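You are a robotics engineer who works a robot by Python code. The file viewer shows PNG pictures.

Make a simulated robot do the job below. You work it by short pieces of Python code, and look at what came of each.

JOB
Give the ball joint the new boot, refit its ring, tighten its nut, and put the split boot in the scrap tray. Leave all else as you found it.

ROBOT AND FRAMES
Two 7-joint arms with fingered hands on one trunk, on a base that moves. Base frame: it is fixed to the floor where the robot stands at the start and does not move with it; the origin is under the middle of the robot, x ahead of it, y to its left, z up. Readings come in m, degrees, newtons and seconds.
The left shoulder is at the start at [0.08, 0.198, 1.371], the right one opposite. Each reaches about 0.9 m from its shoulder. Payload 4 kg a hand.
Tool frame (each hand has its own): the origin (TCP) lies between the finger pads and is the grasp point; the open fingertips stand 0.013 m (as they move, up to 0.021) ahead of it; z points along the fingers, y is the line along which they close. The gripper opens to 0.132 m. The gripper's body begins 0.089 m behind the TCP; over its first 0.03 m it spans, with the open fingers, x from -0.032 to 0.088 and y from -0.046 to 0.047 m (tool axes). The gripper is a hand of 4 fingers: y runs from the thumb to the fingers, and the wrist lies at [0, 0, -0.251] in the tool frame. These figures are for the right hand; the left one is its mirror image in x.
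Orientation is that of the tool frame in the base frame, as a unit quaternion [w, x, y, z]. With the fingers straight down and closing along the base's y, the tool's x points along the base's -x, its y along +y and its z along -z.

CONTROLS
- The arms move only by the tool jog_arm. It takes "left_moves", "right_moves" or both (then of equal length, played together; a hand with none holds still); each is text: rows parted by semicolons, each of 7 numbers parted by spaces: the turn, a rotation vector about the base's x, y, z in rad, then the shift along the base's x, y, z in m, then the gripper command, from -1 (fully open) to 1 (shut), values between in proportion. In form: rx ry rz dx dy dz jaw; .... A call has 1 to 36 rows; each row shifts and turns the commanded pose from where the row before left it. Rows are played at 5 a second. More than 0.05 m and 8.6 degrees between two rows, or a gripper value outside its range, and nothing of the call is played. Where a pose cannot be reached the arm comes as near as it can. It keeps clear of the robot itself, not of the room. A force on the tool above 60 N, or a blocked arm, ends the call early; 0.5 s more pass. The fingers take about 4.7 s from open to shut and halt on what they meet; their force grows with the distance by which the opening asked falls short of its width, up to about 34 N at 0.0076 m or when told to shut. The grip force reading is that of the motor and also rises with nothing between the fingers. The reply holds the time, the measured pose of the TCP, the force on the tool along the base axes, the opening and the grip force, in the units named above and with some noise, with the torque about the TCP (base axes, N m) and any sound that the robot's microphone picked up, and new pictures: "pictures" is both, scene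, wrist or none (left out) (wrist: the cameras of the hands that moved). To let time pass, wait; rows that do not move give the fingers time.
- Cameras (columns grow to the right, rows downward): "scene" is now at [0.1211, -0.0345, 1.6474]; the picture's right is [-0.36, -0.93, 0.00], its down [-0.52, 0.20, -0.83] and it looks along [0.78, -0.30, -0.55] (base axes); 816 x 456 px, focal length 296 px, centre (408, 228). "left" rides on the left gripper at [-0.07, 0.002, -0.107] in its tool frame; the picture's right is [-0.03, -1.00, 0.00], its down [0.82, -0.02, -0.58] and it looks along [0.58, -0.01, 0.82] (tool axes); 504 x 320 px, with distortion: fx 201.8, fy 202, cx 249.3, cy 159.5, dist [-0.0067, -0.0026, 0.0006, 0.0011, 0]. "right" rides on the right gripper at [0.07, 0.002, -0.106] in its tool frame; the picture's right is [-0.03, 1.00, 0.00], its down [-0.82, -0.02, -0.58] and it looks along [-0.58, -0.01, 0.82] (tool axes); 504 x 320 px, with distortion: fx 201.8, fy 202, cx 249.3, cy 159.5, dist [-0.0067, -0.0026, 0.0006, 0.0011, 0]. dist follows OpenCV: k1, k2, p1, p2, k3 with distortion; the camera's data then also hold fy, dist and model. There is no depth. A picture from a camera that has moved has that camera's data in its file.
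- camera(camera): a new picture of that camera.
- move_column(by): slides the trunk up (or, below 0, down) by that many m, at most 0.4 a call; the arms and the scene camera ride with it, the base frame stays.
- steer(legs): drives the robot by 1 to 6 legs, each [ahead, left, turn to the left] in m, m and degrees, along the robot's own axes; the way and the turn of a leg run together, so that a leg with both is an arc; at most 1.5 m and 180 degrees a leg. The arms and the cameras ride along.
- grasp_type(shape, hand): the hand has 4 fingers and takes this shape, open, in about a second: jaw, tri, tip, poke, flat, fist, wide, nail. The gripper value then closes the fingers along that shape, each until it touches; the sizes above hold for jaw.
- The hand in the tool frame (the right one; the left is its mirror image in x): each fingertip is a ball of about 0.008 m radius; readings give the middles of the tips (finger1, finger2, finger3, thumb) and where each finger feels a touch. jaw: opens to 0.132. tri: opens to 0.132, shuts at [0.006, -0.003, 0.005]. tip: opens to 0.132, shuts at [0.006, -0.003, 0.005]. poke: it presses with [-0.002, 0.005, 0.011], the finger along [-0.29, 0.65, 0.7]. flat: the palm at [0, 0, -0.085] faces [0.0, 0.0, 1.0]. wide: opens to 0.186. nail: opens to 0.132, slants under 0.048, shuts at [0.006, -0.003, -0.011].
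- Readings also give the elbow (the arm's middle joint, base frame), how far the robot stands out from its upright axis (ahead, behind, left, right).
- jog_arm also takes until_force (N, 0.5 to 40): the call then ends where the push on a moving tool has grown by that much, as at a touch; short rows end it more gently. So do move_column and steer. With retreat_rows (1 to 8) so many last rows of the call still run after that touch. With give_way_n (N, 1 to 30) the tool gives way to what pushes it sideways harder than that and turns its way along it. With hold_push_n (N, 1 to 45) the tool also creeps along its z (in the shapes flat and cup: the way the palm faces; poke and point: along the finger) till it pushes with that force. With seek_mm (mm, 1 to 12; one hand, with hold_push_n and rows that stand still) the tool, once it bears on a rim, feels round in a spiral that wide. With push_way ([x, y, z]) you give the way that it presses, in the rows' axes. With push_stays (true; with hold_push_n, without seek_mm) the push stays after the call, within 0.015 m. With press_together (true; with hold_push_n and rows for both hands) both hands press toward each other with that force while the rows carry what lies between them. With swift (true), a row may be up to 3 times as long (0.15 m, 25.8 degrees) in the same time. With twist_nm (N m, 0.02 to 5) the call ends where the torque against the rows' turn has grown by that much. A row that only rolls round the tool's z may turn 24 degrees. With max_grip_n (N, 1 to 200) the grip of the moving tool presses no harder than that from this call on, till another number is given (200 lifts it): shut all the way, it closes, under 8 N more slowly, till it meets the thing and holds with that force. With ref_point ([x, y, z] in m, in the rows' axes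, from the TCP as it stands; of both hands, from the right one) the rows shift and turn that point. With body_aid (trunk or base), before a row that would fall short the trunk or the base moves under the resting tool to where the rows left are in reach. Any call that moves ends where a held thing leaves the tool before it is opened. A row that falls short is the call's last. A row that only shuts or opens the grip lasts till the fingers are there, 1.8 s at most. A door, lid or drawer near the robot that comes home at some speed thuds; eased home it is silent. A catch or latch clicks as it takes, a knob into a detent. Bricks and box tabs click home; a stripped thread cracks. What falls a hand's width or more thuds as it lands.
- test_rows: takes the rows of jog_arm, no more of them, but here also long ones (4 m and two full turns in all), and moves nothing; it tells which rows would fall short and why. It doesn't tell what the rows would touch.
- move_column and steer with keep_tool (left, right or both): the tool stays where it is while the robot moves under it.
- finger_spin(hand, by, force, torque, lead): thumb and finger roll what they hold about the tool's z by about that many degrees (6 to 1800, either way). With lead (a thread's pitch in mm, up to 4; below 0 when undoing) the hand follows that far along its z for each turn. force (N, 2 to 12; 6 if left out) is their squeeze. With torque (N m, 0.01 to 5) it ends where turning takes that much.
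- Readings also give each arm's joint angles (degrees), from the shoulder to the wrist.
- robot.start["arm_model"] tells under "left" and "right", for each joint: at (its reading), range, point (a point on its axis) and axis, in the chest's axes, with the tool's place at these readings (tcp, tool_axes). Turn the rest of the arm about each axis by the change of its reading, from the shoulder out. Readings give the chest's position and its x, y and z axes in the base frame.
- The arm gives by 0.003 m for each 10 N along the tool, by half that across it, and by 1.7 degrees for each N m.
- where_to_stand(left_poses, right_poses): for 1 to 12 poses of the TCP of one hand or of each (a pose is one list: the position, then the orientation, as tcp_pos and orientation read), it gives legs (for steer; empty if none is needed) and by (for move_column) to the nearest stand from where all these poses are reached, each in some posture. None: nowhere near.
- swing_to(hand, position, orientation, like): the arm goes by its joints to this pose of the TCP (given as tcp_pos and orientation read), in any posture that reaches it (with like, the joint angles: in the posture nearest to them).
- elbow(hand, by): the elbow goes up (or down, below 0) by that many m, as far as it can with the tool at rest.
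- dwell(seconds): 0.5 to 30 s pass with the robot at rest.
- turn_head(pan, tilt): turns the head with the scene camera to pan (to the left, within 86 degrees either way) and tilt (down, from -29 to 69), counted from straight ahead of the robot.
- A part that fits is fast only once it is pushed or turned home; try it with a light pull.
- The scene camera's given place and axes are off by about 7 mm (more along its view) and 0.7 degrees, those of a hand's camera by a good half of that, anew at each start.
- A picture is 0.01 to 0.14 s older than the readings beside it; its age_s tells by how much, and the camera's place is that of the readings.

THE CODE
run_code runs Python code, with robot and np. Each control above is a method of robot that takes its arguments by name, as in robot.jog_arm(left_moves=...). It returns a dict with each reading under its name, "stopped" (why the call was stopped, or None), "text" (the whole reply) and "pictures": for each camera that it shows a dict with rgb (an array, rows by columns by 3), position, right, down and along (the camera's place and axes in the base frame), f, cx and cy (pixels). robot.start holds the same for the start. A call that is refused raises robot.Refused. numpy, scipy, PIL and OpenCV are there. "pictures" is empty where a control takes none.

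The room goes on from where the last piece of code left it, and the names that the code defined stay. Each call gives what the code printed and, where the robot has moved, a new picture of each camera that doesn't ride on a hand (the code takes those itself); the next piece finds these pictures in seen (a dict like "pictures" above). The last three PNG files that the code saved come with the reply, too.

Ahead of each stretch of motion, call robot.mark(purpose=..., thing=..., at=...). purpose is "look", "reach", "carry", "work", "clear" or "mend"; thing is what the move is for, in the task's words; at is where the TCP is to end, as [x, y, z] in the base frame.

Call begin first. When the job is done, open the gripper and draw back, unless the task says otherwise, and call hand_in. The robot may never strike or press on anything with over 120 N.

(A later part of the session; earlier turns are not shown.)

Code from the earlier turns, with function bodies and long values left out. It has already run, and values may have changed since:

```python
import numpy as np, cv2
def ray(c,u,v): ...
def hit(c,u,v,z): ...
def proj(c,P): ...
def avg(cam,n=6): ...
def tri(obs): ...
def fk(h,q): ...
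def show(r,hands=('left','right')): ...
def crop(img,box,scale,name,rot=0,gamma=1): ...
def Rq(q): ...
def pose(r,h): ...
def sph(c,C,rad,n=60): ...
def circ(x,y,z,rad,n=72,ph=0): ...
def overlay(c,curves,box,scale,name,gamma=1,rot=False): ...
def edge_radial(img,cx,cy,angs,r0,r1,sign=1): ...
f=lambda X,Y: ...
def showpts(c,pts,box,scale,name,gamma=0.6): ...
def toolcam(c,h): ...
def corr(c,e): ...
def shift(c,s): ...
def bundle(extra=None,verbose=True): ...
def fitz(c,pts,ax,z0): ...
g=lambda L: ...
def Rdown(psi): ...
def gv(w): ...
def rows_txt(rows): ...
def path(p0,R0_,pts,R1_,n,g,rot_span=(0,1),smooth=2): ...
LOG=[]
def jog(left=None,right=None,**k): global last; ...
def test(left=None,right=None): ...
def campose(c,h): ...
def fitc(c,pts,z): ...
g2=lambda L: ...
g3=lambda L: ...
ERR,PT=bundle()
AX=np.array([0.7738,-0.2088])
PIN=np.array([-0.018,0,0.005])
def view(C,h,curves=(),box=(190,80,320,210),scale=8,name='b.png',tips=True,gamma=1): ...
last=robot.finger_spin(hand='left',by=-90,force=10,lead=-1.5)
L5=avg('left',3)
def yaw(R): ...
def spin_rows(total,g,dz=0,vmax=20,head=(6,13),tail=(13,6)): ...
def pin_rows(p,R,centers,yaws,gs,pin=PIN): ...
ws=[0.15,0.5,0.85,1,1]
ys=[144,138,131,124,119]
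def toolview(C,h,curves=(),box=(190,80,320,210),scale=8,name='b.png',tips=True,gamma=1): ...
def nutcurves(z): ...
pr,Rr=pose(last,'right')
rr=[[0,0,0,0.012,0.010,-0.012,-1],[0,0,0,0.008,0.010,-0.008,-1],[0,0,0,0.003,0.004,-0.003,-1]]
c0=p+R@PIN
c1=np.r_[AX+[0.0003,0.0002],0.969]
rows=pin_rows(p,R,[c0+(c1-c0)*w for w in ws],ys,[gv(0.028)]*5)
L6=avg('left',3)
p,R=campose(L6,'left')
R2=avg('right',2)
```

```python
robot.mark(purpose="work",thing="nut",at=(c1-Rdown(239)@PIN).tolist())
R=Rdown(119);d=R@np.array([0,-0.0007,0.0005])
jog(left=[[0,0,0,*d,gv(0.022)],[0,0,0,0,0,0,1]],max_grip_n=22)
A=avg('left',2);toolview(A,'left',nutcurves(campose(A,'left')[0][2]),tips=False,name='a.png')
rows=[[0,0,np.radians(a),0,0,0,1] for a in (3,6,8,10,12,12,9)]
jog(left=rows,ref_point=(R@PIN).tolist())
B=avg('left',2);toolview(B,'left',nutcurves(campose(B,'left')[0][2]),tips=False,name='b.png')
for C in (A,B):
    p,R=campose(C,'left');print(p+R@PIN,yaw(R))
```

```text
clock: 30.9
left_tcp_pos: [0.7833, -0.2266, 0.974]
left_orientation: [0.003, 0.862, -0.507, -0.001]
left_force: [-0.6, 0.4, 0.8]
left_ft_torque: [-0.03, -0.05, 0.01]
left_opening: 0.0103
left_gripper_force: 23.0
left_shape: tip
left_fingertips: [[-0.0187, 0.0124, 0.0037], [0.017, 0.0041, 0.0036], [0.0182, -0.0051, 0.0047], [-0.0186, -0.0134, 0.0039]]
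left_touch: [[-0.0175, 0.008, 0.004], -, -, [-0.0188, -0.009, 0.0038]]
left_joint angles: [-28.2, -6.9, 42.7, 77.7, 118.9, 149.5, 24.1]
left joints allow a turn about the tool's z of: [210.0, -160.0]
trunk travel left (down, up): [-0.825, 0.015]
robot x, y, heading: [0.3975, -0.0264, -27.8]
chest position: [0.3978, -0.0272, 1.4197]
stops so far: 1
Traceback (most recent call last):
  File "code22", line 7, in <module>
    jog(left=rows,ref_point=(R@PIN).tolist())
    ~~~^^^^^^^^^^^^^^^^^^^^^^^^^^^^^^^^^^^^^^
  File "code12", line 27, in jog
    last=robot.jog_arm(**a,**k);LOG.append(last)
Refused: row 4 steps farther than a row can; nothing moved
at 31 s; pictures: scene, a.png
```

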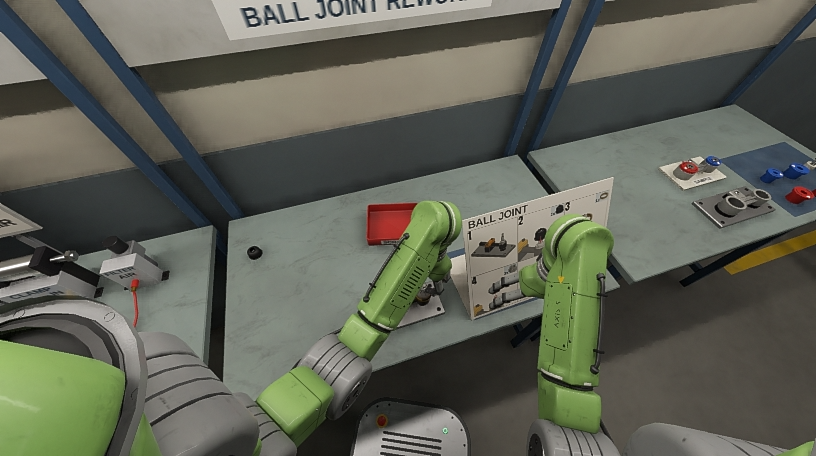

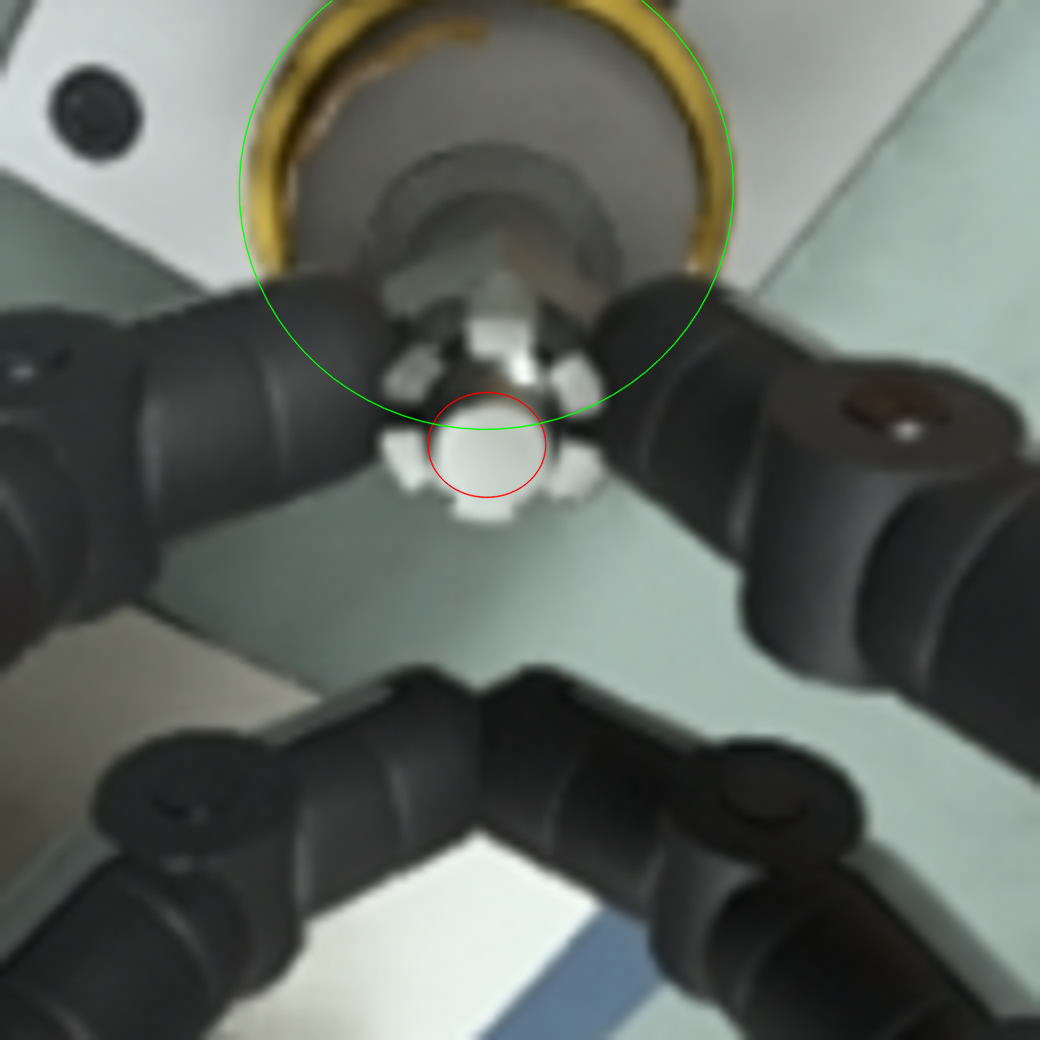

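```python
R=Rdown(119)
rows=[[0,0,np.radians(a),0,0,0,1] for a in (5,8,8,8,8,8)]
jog(left=rows,ref_point=(R@PIN).tolist())
B=avg('left',2);toolview(B,'left',nutcurves(campose(B,'left')[0][2]),tips=False,name='b.png')
for C in (A,B):
    p,R=campose(C,'left');print(p+R@PIN,yaw(R))
```

```text
clock: 32.5
left_tcp_pos: [0.7916, -0.2145, 0.9729]
left_orientation: [0.0, 0.991, -0.137, 0.0]
left_force: [-0.8, -1.4, 0.5]
left_ft_torque: [0.01, 0.01, 0.04]
left_opening: 0.0104
left_gripper_force: 22.0
left_shape: tip
left_fingertips: [[-0.0187, 0.0124, 0.0037], [0.017, 0.0041, 0.0036], [0.0182, -0.0051, 0.0047], [-0.0181, -0.0125, 0.0046]]
left_touch: [[-0.0184, 0.008, 0.0038], -, -, [-0.0182, -0.009, 0.0046]]
left_joint angles: [-26.4, -3.5, 34.5, 84.5, 113.7, 155.3, 62.4]
left joints allow a turn about the tool's z of: [260.0, -110.0]
trunk travel left (down, up): [-0.825, 0.015]
robot x, y, heading: [0.3975, -0.0264, -27.8]
chest position: [0.3979, -0.0278, 1.4186]
stops so far: 1
[ 0.77278825 -0.20969856  0.96893581] 119.14596900985332
[ 0.77311783 -0.20879186  0.96913141] 164.2577975097328
at 32 s; pictures: scene, b.png
```

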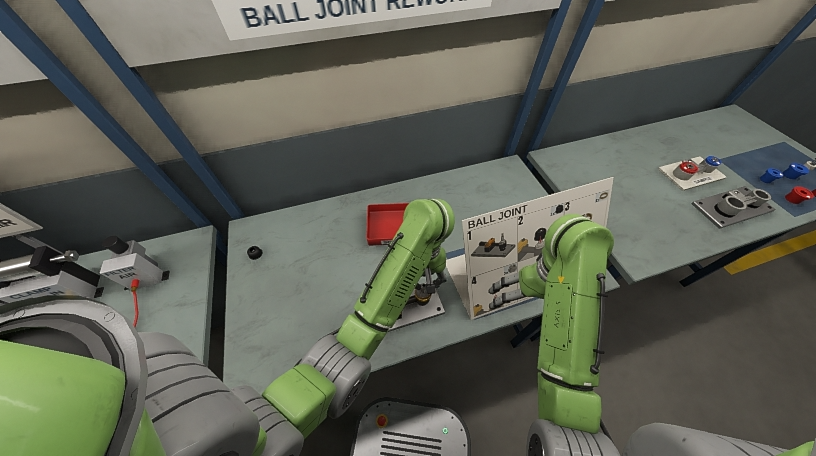

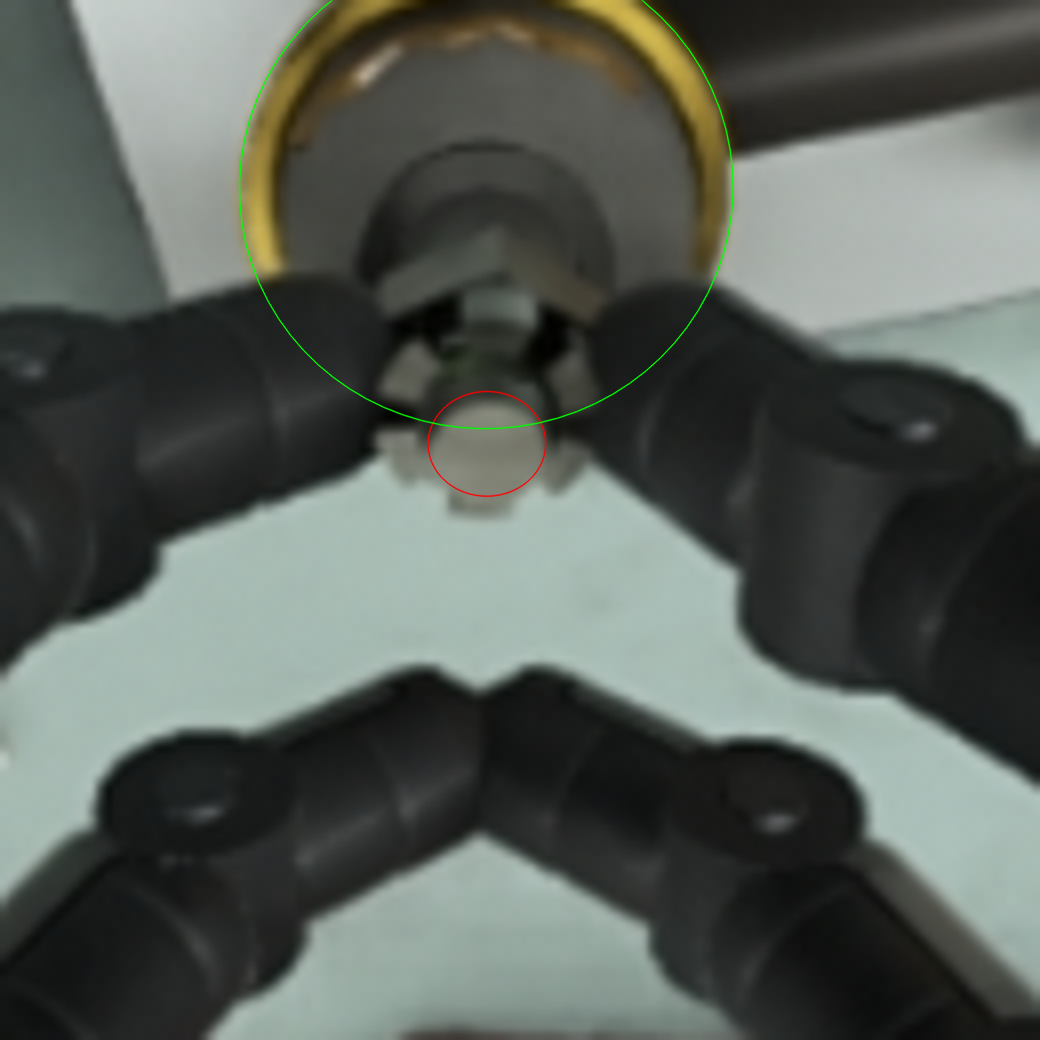

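```python
def brief(r,h='left'):
    keys=['tcp_pos','force','mean force','ft_torque','opening','gripper_force','touch']
    print('t',r['clock'],'yaw %.1f'%yaw(pose(r,h)[1]),*[(k,r[h+'_'+k]) for k in keys if h+'_'+k in r])
    for l in r['text'].split('\n'):
        if not l.startswith(('left_','right_','clock','left joints','right joints','trunk travel','robot x','stands out','chest','head pan','stops so far')): print('   >>',l)
def jog(left=None,right=None,**k):
    global last
    a={}
    if left is not None: a['left_moves']=rows_txt(left)
    if right is not None: a['right_moves']=rows_txt(right)
    last=robot.jog_arm(**a,**k);LOG.append(last)
    for h,v in(('left',left),('right',right)):
        if v is not None: brief(last,h)
    return last
def chk():
    if last['stopped'] or 'leant' in last['text']: raise RuntimeError(str(last['stopped']))
def snap(name,n=2):
    C=avg('left',n);p,R=campose(C,'left');print('   pinch',np.round(p+R@PIN,4),round(yaw(R),1),last['left_joint angles'])
    toolview(C,'left',nutcurves(p[2]),tips=False,name=name);return C
ref=lambda psi:(Rdown(psi)@PIN).tolist()
GO=gv(0.027)
jog(left=spin_rows(75,1,dz=0.0004,vmax=16,head=(8,),tail=(8,)),ref_point=ref(164),swift=True);chk()
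A=snap('a.png')
jog(left=[[0]*6+[GO]]+spin_rows(-240,GO,vmax=21),ref_point=ref(239),swift=True);chk()
B=snap('b.png')
```

```text
t 34.0 yaw -120.7 ('tcp_pos', [0.7849, -0.1942, 0.9744]) ('force', [0.9, -0.8, 0.6]) ('ft_torque', [0.02, -0.03, 0.03]) ('opening', 0.0104) ('gripper_force', 22.2) ('touch', [[-0.0192, 0.0078, 0.0048], None, None, [-0.0191, -0.0086, 0.0041]])
   pinch [ 0.7743 -0.2102  0.9686] -120.8 [-25.9, -3.4, 27.4, 94.4, 104.4, 164.9, 127.8]
t 38.3 yaw -1.3 ('tcp_pos', [0.7574, -0.2093, 0.9732]) ('force', [0.1, 0.4, 0.9]) ('ft_torque', [-0.01, 0.02, 0.03]) ('opening', 0.0274) ('gripper_force', 0.0)
   pinch [ 0.7751 -0.2089  0.969 ] -1.3 [-30.4, -24.7, 68.6, 63.2, 128.3, 136.7, -84.4]
at 38 s; pictures: scene, a.png, b.png
```

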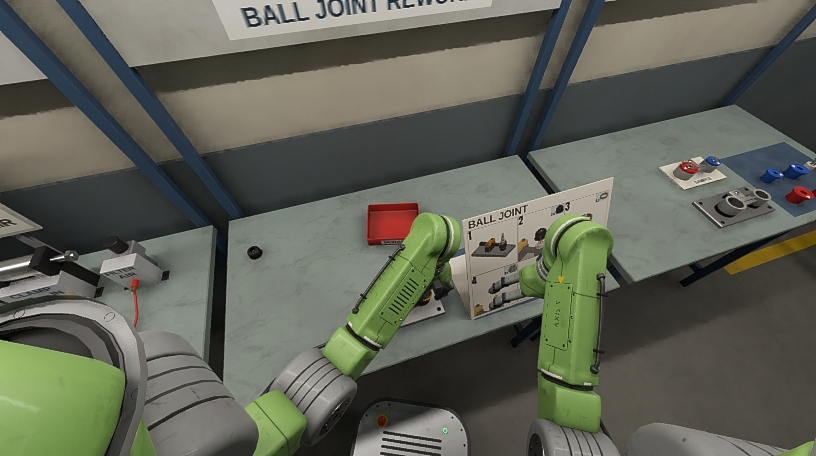

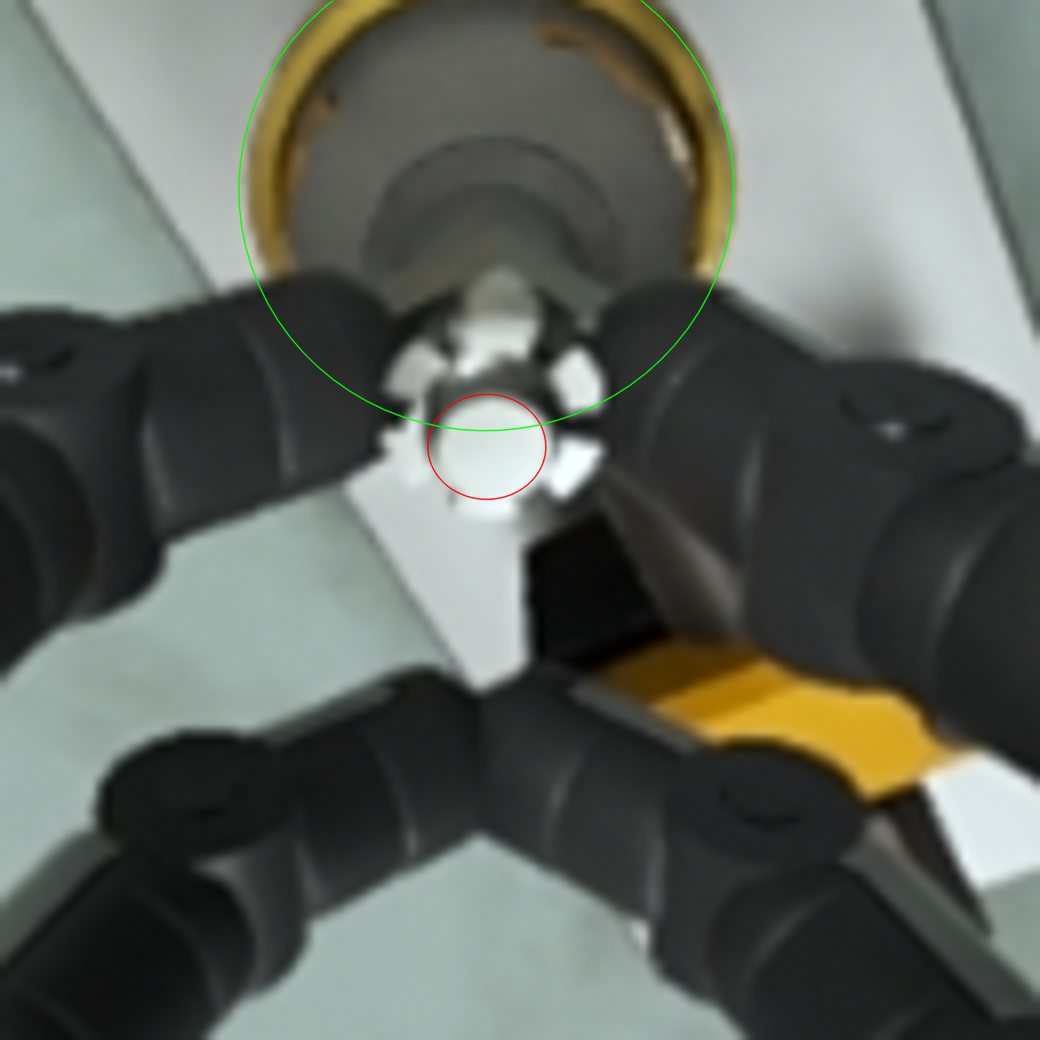

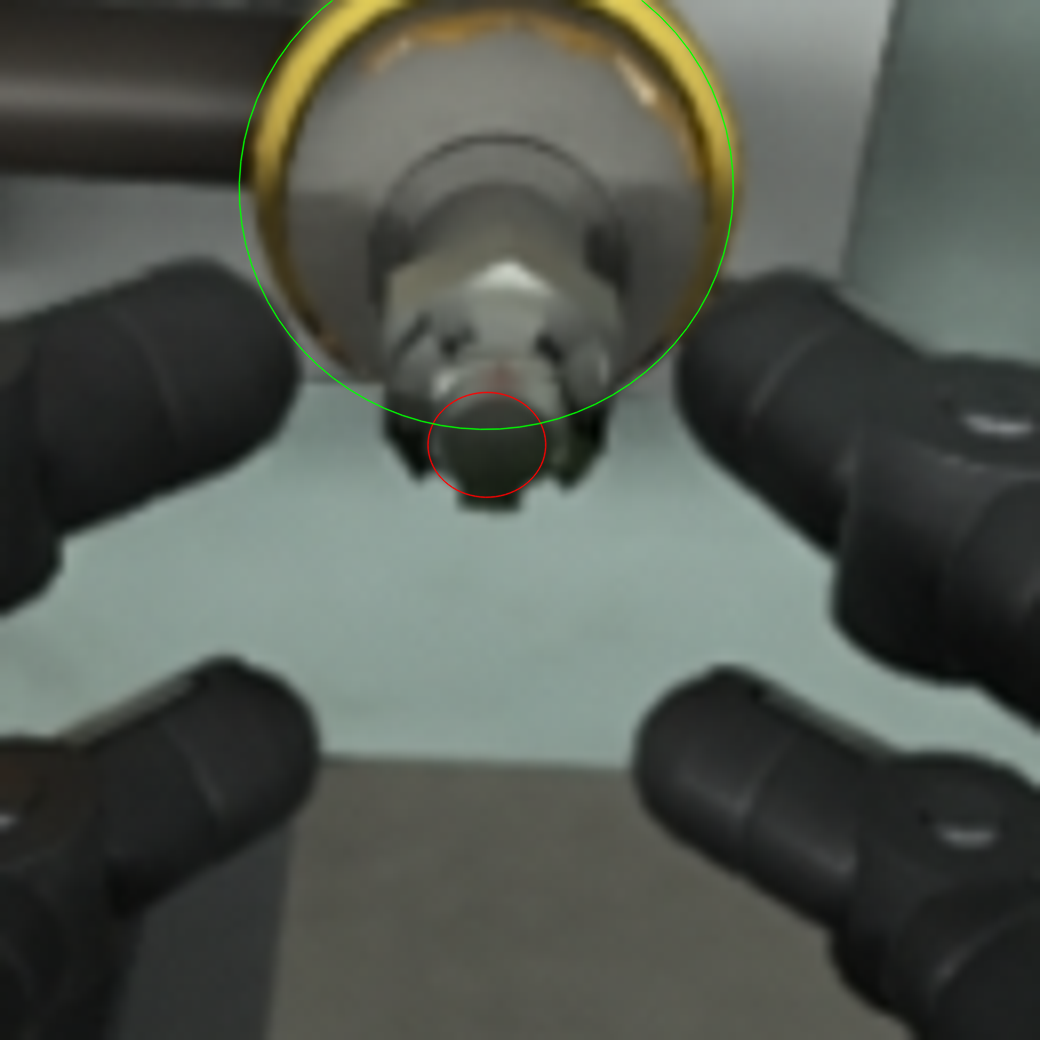

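```python
turned=120
def still(g,n=1): return [[0]*6+[g] for _ in range(n)]
jog(left=still(1)+spin_rows(210,1,dz=0.0009+0.0012,vmax=19)+still(1,2),ref_point=ref(-1),swift=True,max_grip_n=14);chk()
turned+=210
A=snap('a.png')
print(last['left_fingertips'])
```

```text
t 43.0 yaw -150.8 ('tcp_pos', [0.7901, -0.2015, 0.9756]) ('force', [-1.3, -1.9, -3.6]) ('mean force', [-0.85, -2.05, -3.68]) ('ft_torque', [0.01, -0.08, 0.01]) ('opening', 0.007) ('gripper_force', 14.1) ('touch', [[-0.0181, 0.0086, 0.005], None, None, [-0.0185, -0.0075, 0.0041]])
   pinch [ 0.7749 -0.2091  0.9719] -150.9 [-25.7, -5.8, 34.5, 87.5, 112.0, 156.7, 105.2]
[[-0.0182, 0.0141, 0.0053], [0.0184, 0.0043, 0.0041], [0.017, -0.0055, 0.0046], [-0.0183, -0.0142, 0.0055]]
at 43 s; pictures: scene, a.png
```

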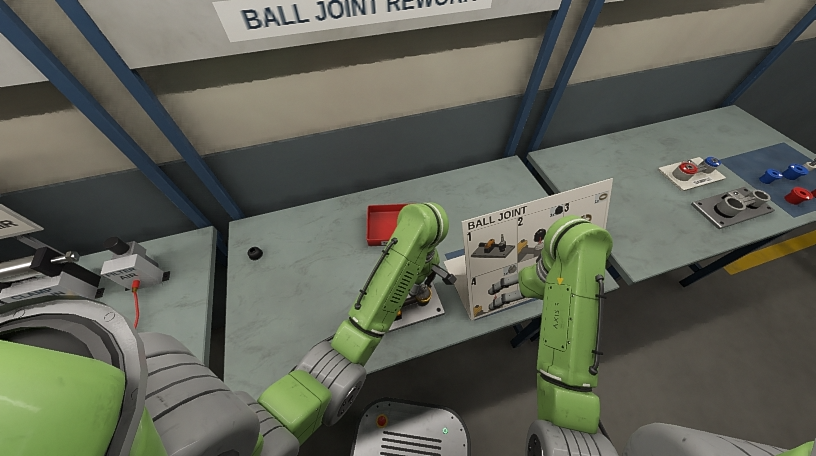

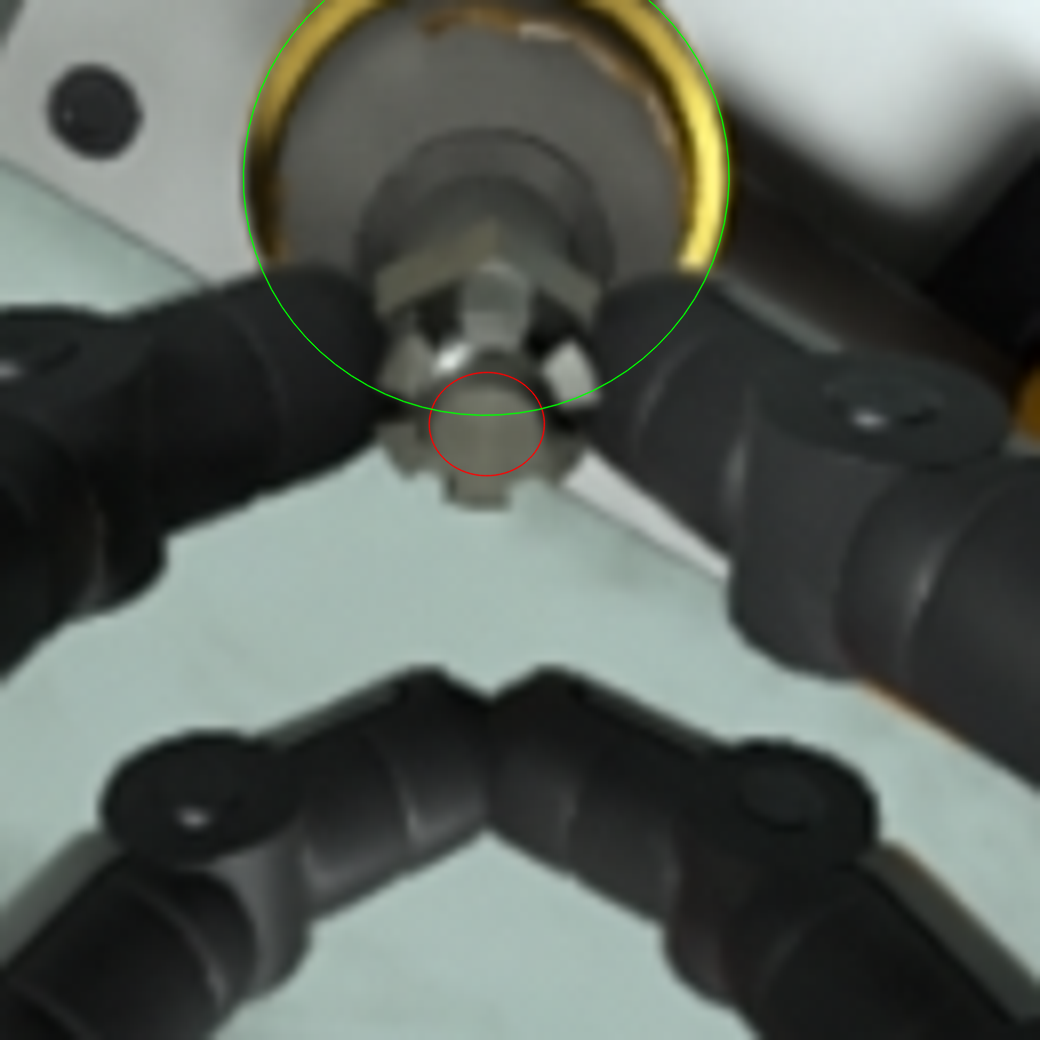

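```python
psi=209
def undo(back,fwd,lead=0.0015,down=0.0012):
    global psi,turned
    jog(left=still(GO)+spin_rows(-back,GO,dz=-down,vmax=22),ref_point=ref(psi),swift=True);chk();psi-=back
    jog(left=still(1)+spin_rows(fwd,1,dz=lead*fwd/360+0.0012,vmax=20)+still(1,2),ref_point=ref(psi),swift=True);chk();psi+=fwd;turned+=fwd
    print('turned',turned,last['left_fingertips'][0],last['left_fingertips'][3])
    return last['left_mean force'][2]
fz=undo(240,255,down=0.0015);A=snap('a.png')
if fz<-1.5:
    fz=undo(300,300);B=snap('b.png')
```

```text
t 48.8 yaw -31.0 ('tcp_pos', [0.7598, -0.2014, 0.9756]) ('force', [0.0, 0.6, 0.1]) ('ft_torque', [-0.01, -0.02, 0.03]) ('opening', 0.0275) ('gripper_force', 0.0)
t 53.7 yaw -135.4 ('tcp_pos', [0.787, -0.1977, 0.9765]) ('force', [-3.2, -1.4, -4.2]) ('mean force', [-3.8, -1.65, -3.34]) ('ft_torque', [0.05, -0.05, -0.04]) ('opening', 0.0104) ('gripper_force', 13.5) ('touch', [[-0.0182, 0.0085, 0.0042], None, None, [-0.019, -0.0089, 0.0046]])
turned 585 [-0.0181, 0.0137, 0.0037] [-0.0181, -0.0139, 0.0044]
   pinch [ 0.7745 -0.2102  0.9726] -135.4 [-25.4, -3.7, 28.9, 91.7, 109.6, 159.9, 117.5]
t 59.6 yaw -76.0 ('tcp_pos', [0.7706, -0.1923, 0.9774]) ('force', [-0.1, -0.5, 0.4]) ('ft_torque', [0.05, -0.02, 0.03]) ('opening', 0.0279) ('gripper_force', 0.0)
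t 65.3 yaw -135.7 ('tcp_pos', [0.7894, -0.1977, 0.9774]) ('force', [-3.3, 2.4, 0.5]) ('mean force', [-2.77, 1.19, -0.77]) ('ft_torque', [0.05, 0.06, -0.09]) ('opening', 0.0083) ('gripper_force', 14.3) ('touch', [[-0.0179, 0.0079, 0.0057], None, None, [-0.0201, -0.0084, 0.0051]])
turned 885 [-0.0176, 0.0131, 0.005] [-0.0183, -0.0139, 0.0054]
   pinch [ 0.7744 -0.2088  0.9734] -135.7 [-25.3, -3.9, 29.0, 91.1, 112.1, 157.0, 119.8]
at 65 s; pictures: scene, a.png, b.png
```

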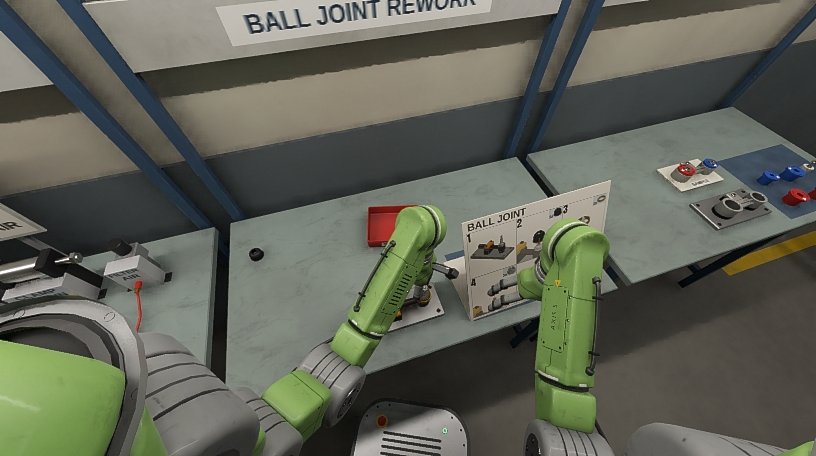

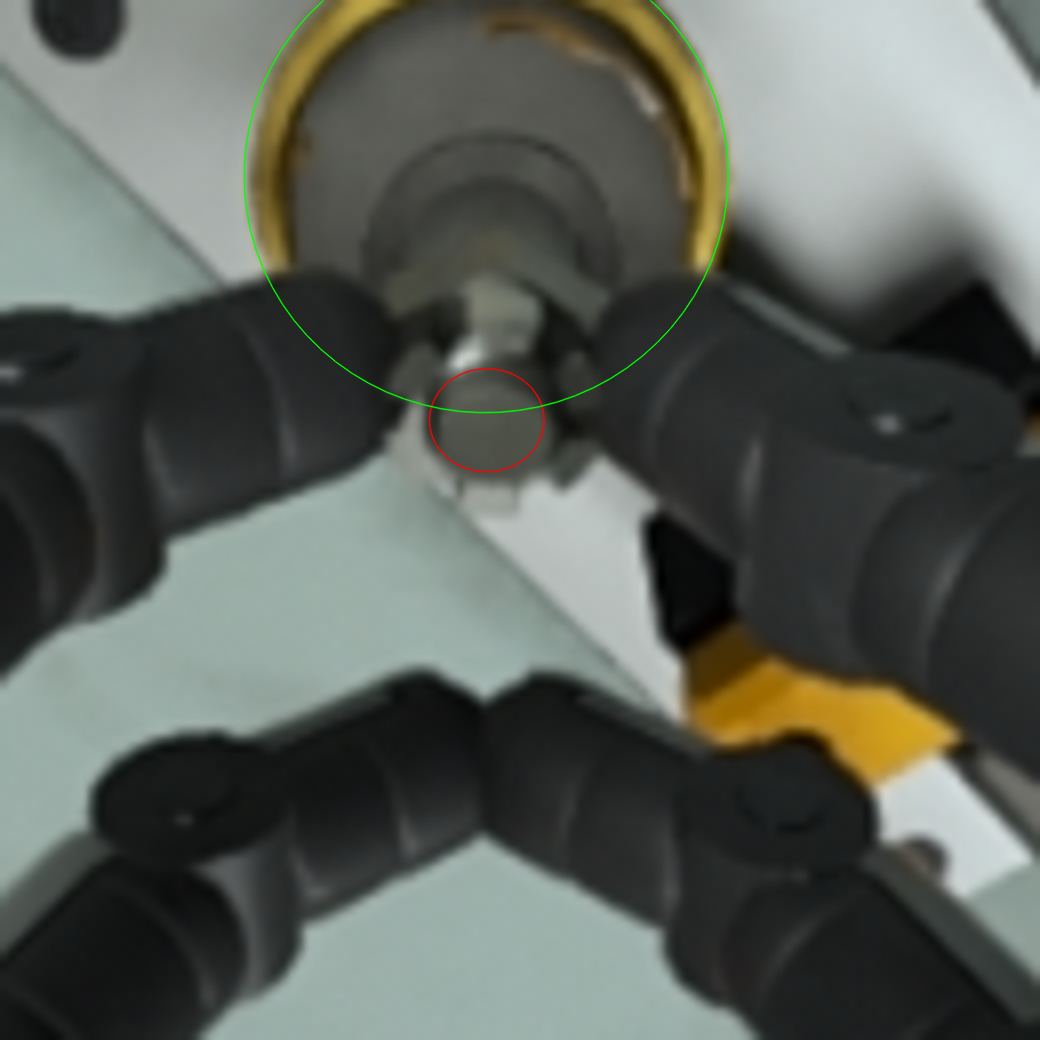

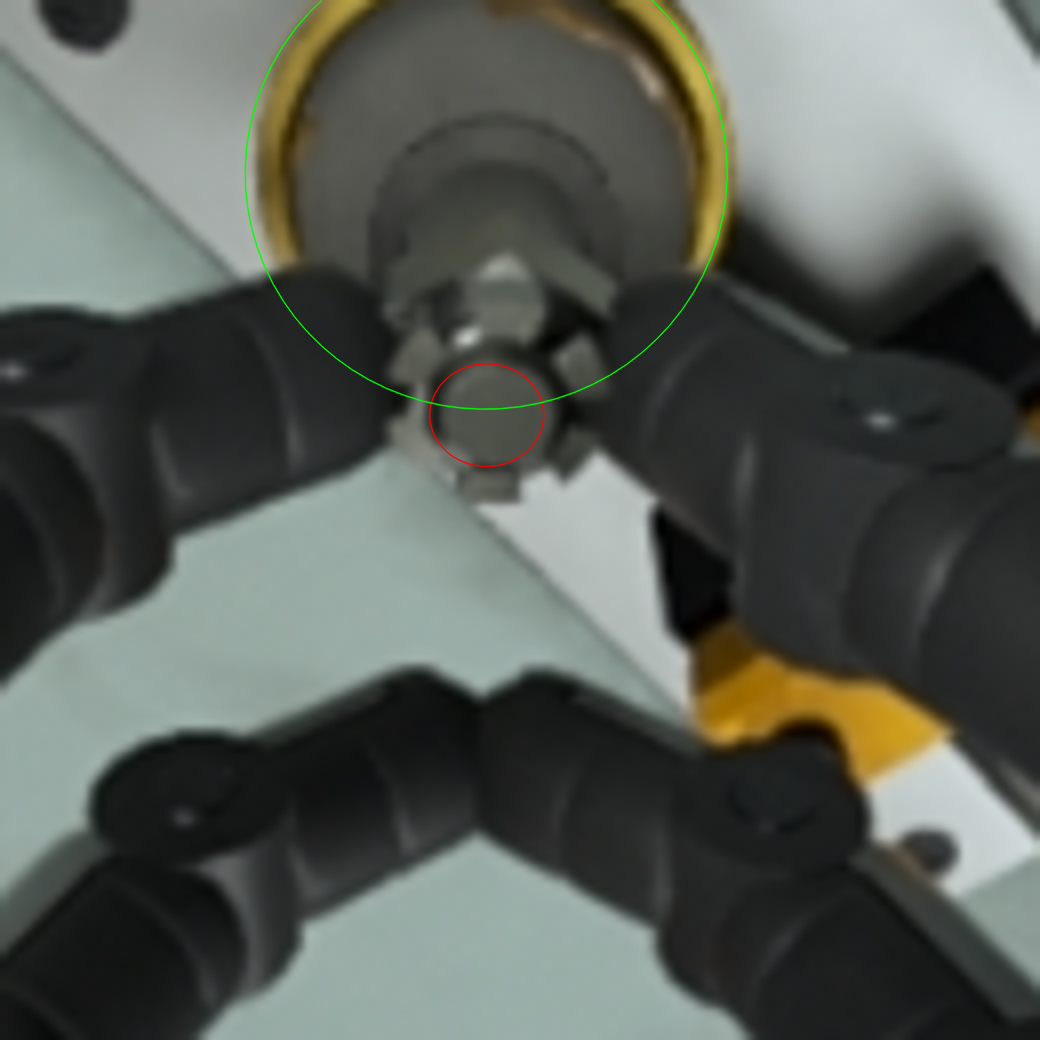

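```python
jog(left=[[0,0,0,-0.0006,0.0001,0.001,1],[0,0,0,0,0,0.0015,1],[0,0,0,0,0,0.0015,1]]+still(1,2),until_force=4)
A=snap('a.png');print(last['left_fingertips'])
```

```text
t 66.6 yaw -135.8 ('tcp_pos', [0.7892, -0.1977, 0.9779]) ('force', [-0.7, 0.4, -2.6]) ('ft_torque', [0.02, 0.0, -0.02]) ('opening', 0.0082) ('gripper_force', 13.8) ('touch', [[-0.0178, 0.0075, 0.0051], None, None, [-0.019, -0.009, 0.0049]])
   >> stopped in row 4 (left hand): the force on the tool changed by as much as was asked; the commanded pose now lies on the row's line, as far along as the tool got
   pinch [ 0.7746 -0.2098  0.9733] -135.8 [-25.5, -6.0, 33.2, 88.7, 113.2, 155.7, 120.9]
[[-0.0176, 0.0131, 0.005], [0.0186, 0.005, 0.0043], [0.0174, -0.0051, 0.0034], [-0.0183, -0.0139, 0.0054]]
at 67 s; pictures: scene, a.png
```

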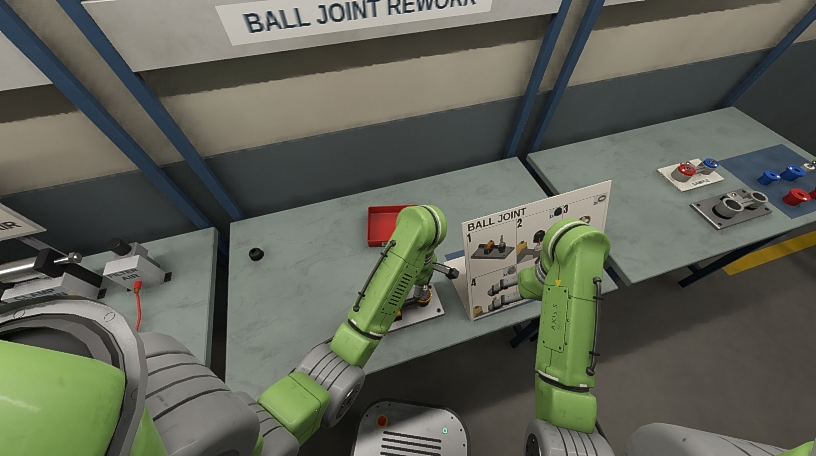

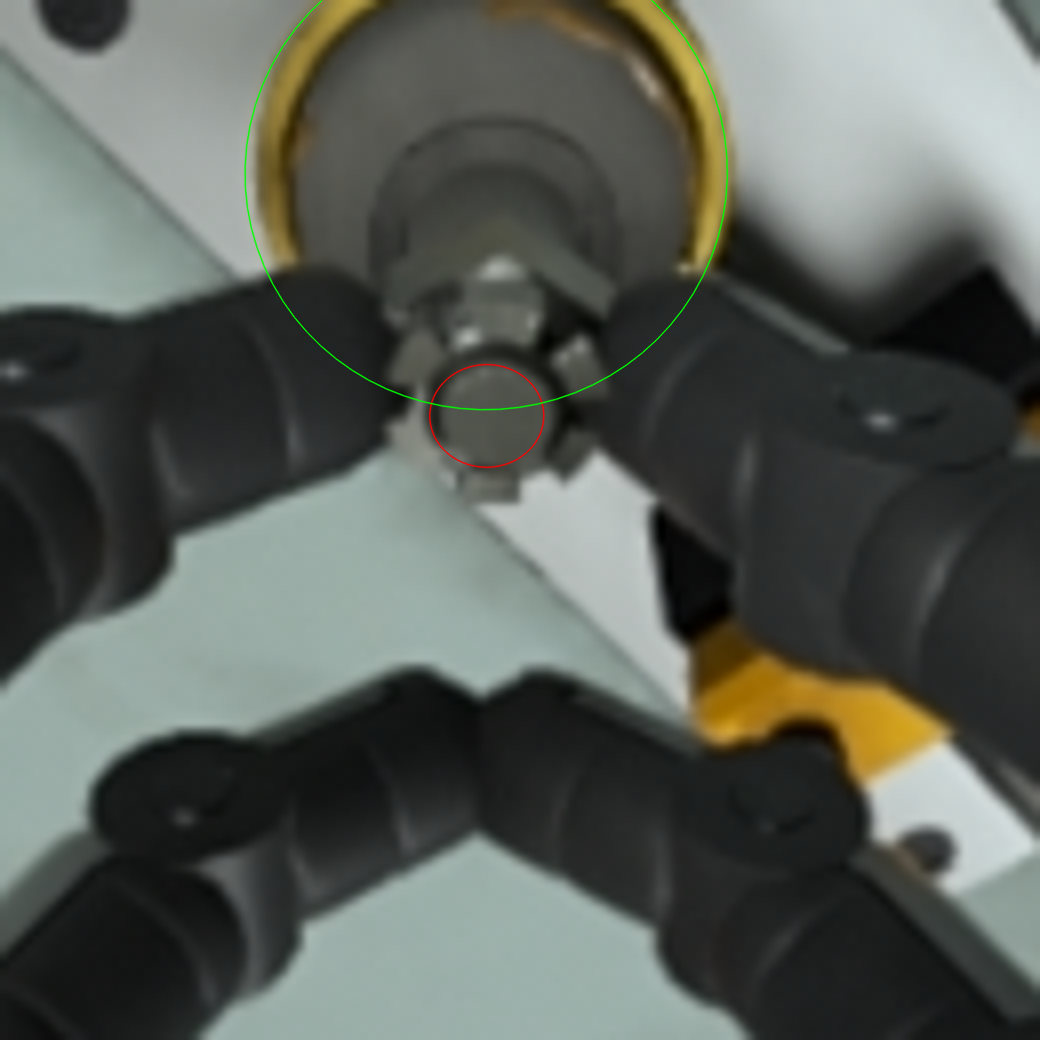

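```python
LEAD=0.00125;Z0=0.969
def undo2(name,pull=0.002):
    global psi,turned
    C=avg('left',1);p,R=campose(C,'left');zc=(p+R@PIN)[2]-0.0003*last['left_force'][2]
    dz=float(np.clip(Z0+LEAD*turned/360-zc,-0.003,-0.001))
    jog(left=still(GO)+spin_rows(-300,GO,dz=dz,vmax=22),ref_point=ref(psi),swift=True);chk();psi-=300
    jog(left=still(1)+spin_rows(300,1,dz=LEAD*300/360+pull,vmax=20)+still(1,2),ref_point=ref(psi),swift=True);chk();psi+=300;turned+=300
    print('turned',turned,round(dz,4),last['left_fingertips'][0],last['left_fingertips'][3])
    snap(name)
    return last['left_mean force'][2]
for nm in ('a.png','b.png'):
    if undo2(nm)>-1.5: break
```

```text
t 71.3 yaw -75.9 ('tcp_pos', [0.7724, -0.1906, 0.9779]) ('force', [0.1, 0.0, -0.1]) ('ft_torque', [0.02, -0.01, 0.0]) ('opening', 0.0269) ('gripper_force', 0.1)
t 76.9 yaw -135.6 ('tcp_pos', [0.7883, -0.1973, 0.9806]) ('force', [-2.1, -1.8, -4.7]) ('mean force', [-0.27, -0.01, -3.7]) ('ft_torque', [0.03, -0.08, -0.03]) ('opening', 0.0066) ('gripper_force', 13.9) ('touch', [[-0.0181, 0.0076, 0.0044], None, None, [-0.0192, -0.0094, 0.006]])
turned 1185 -0.002 [-0.0176, 0.0126, 0.0043] [-0.0185, -0.0144, 0.0053]
   pinch [ 0.7747 -0.2092  0.976 ] -135.8 [-25.4, -6.8, 34.4, 87.9, 113.9, 154.8, 121.7]
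t 83.0 yaw -75.6 ('tcp_pos', [0.7712, -0.1921, 0.978]) ('force', [-0.2, 0.5, -0.3]) ('ft_torque', [-0.01, -0.01, 0.03]) ('opening', 0.0271) ('gripper_force', 0.0)
t 88.6 yaw -135.7 ('tcp_pos', [0.788, -0.198, 0.9796]) ('force', [0.1, -0.2, -0.2]) ('mean force', [-0.28, 0.06, -0.36]) ('ft_torque', [-0.01, -0.03, 0.0]) ('opening', 0.0073) ('gripper_force', 14.3) ('touch', [[-0.017, 0.0075, 0.0045], None, None, [-0.0176, -0.0089, 0.0046]])
turned 1485 -0.003 [-0.0183, 0.0133, 0.0058] [-0.0179, -0.0138, 0.0045]
   pinch [ 0.7743 -0.2104  0.9755] -135.6 [-25.6, -5.6, 32.4, 89.0, 113.3, 155.5, 121.4]
at 89 s; pictures: scene, a.png, b.png
```

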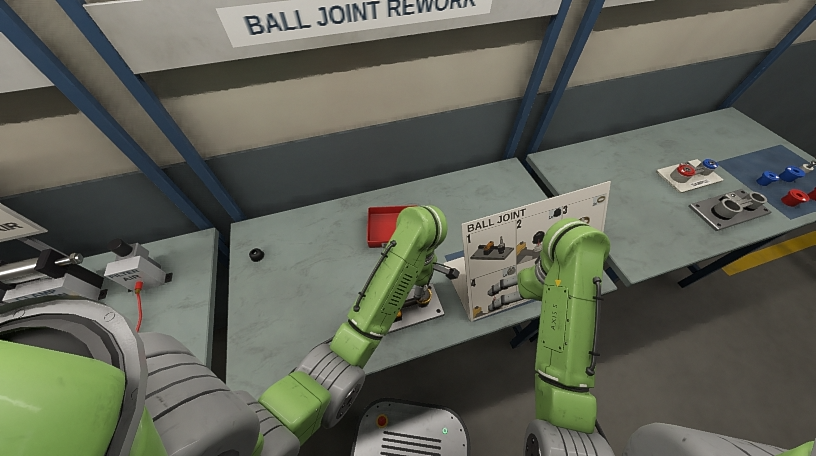

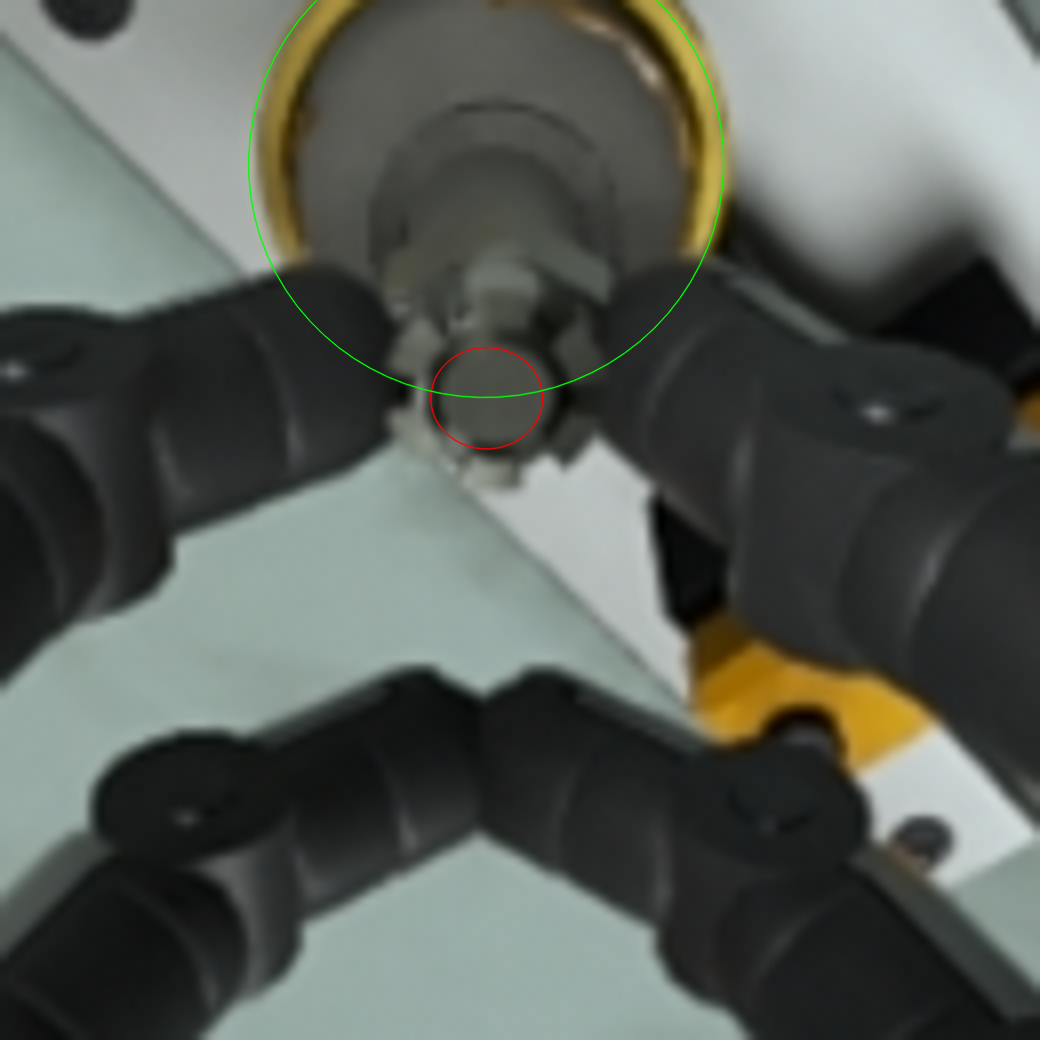

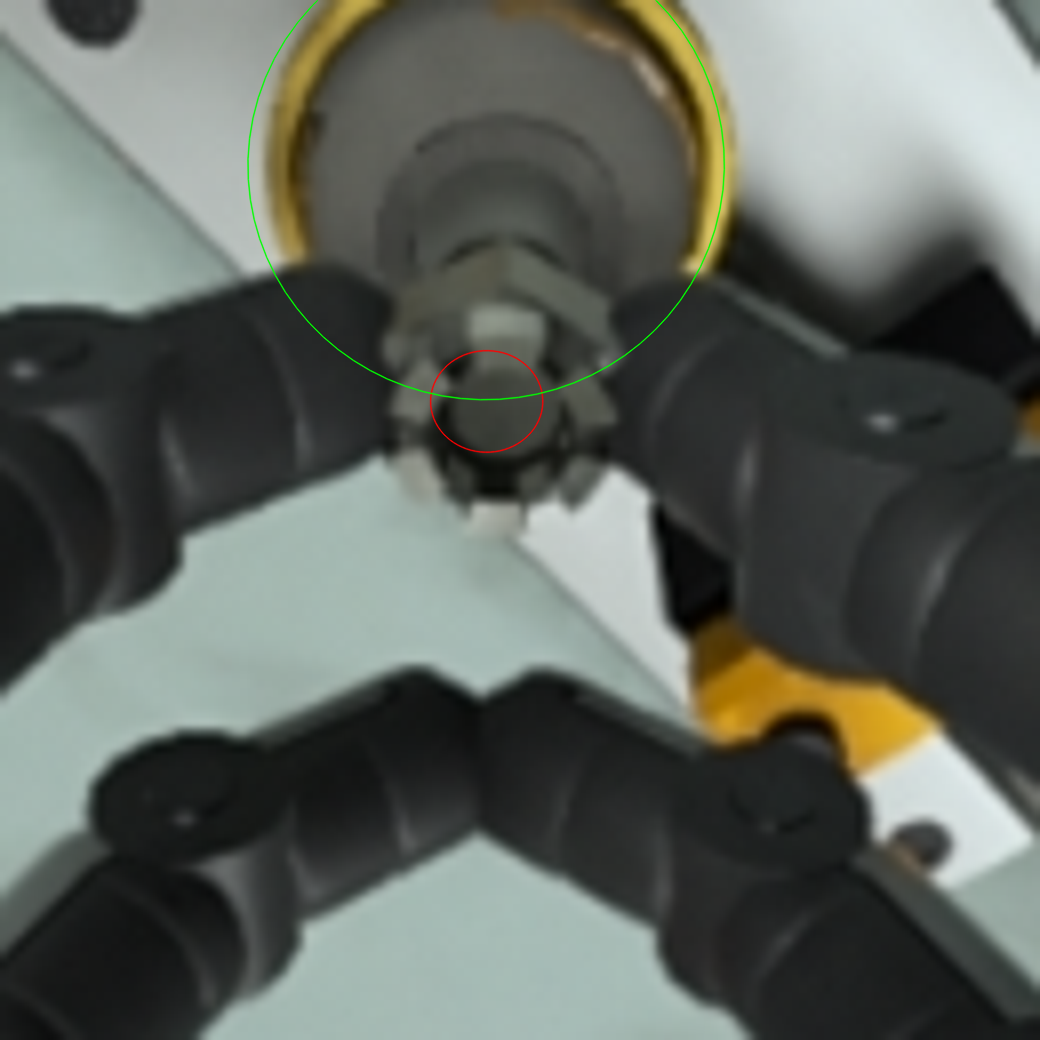

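```python
NUTSPOT=np.array([0.89,-0.03])
robot.mark(purpose="carry",thing="nut",at=(np.r_[NUTSPOT,0.868]-Rdown(60)@PIN).tolist())
NUTFREE=avg('left',3)
jog(left=[[0,0,0,0,0,dz,1] for dz in (0.003,0.005,0.005,0.005,0.004)],until_force=4)
A=snap('a.png',3);NUTUP=A
```

```text
t 90.2 yaw -135.8 ('tcp_pos', [0.7904, -0.1975, 1.0025]) ('force', [0.4, -0.4, -0.2]) ('ft_torque', [-0.02, -0.04, 0.01]) ('opening', 0.0025) ('gripper_force', 0.0)
   >> stopped in row 5 (left hand): the held thing left the tool; the commanded pose is now the measured one
   pinch [ 0.7759 -0.2103  0.9972] -135.7 [-25.3, -13.1, 49.8, 78.7, 114.0, 154.6, 121.6]
at 90 s; pictures: scene, a.png
```

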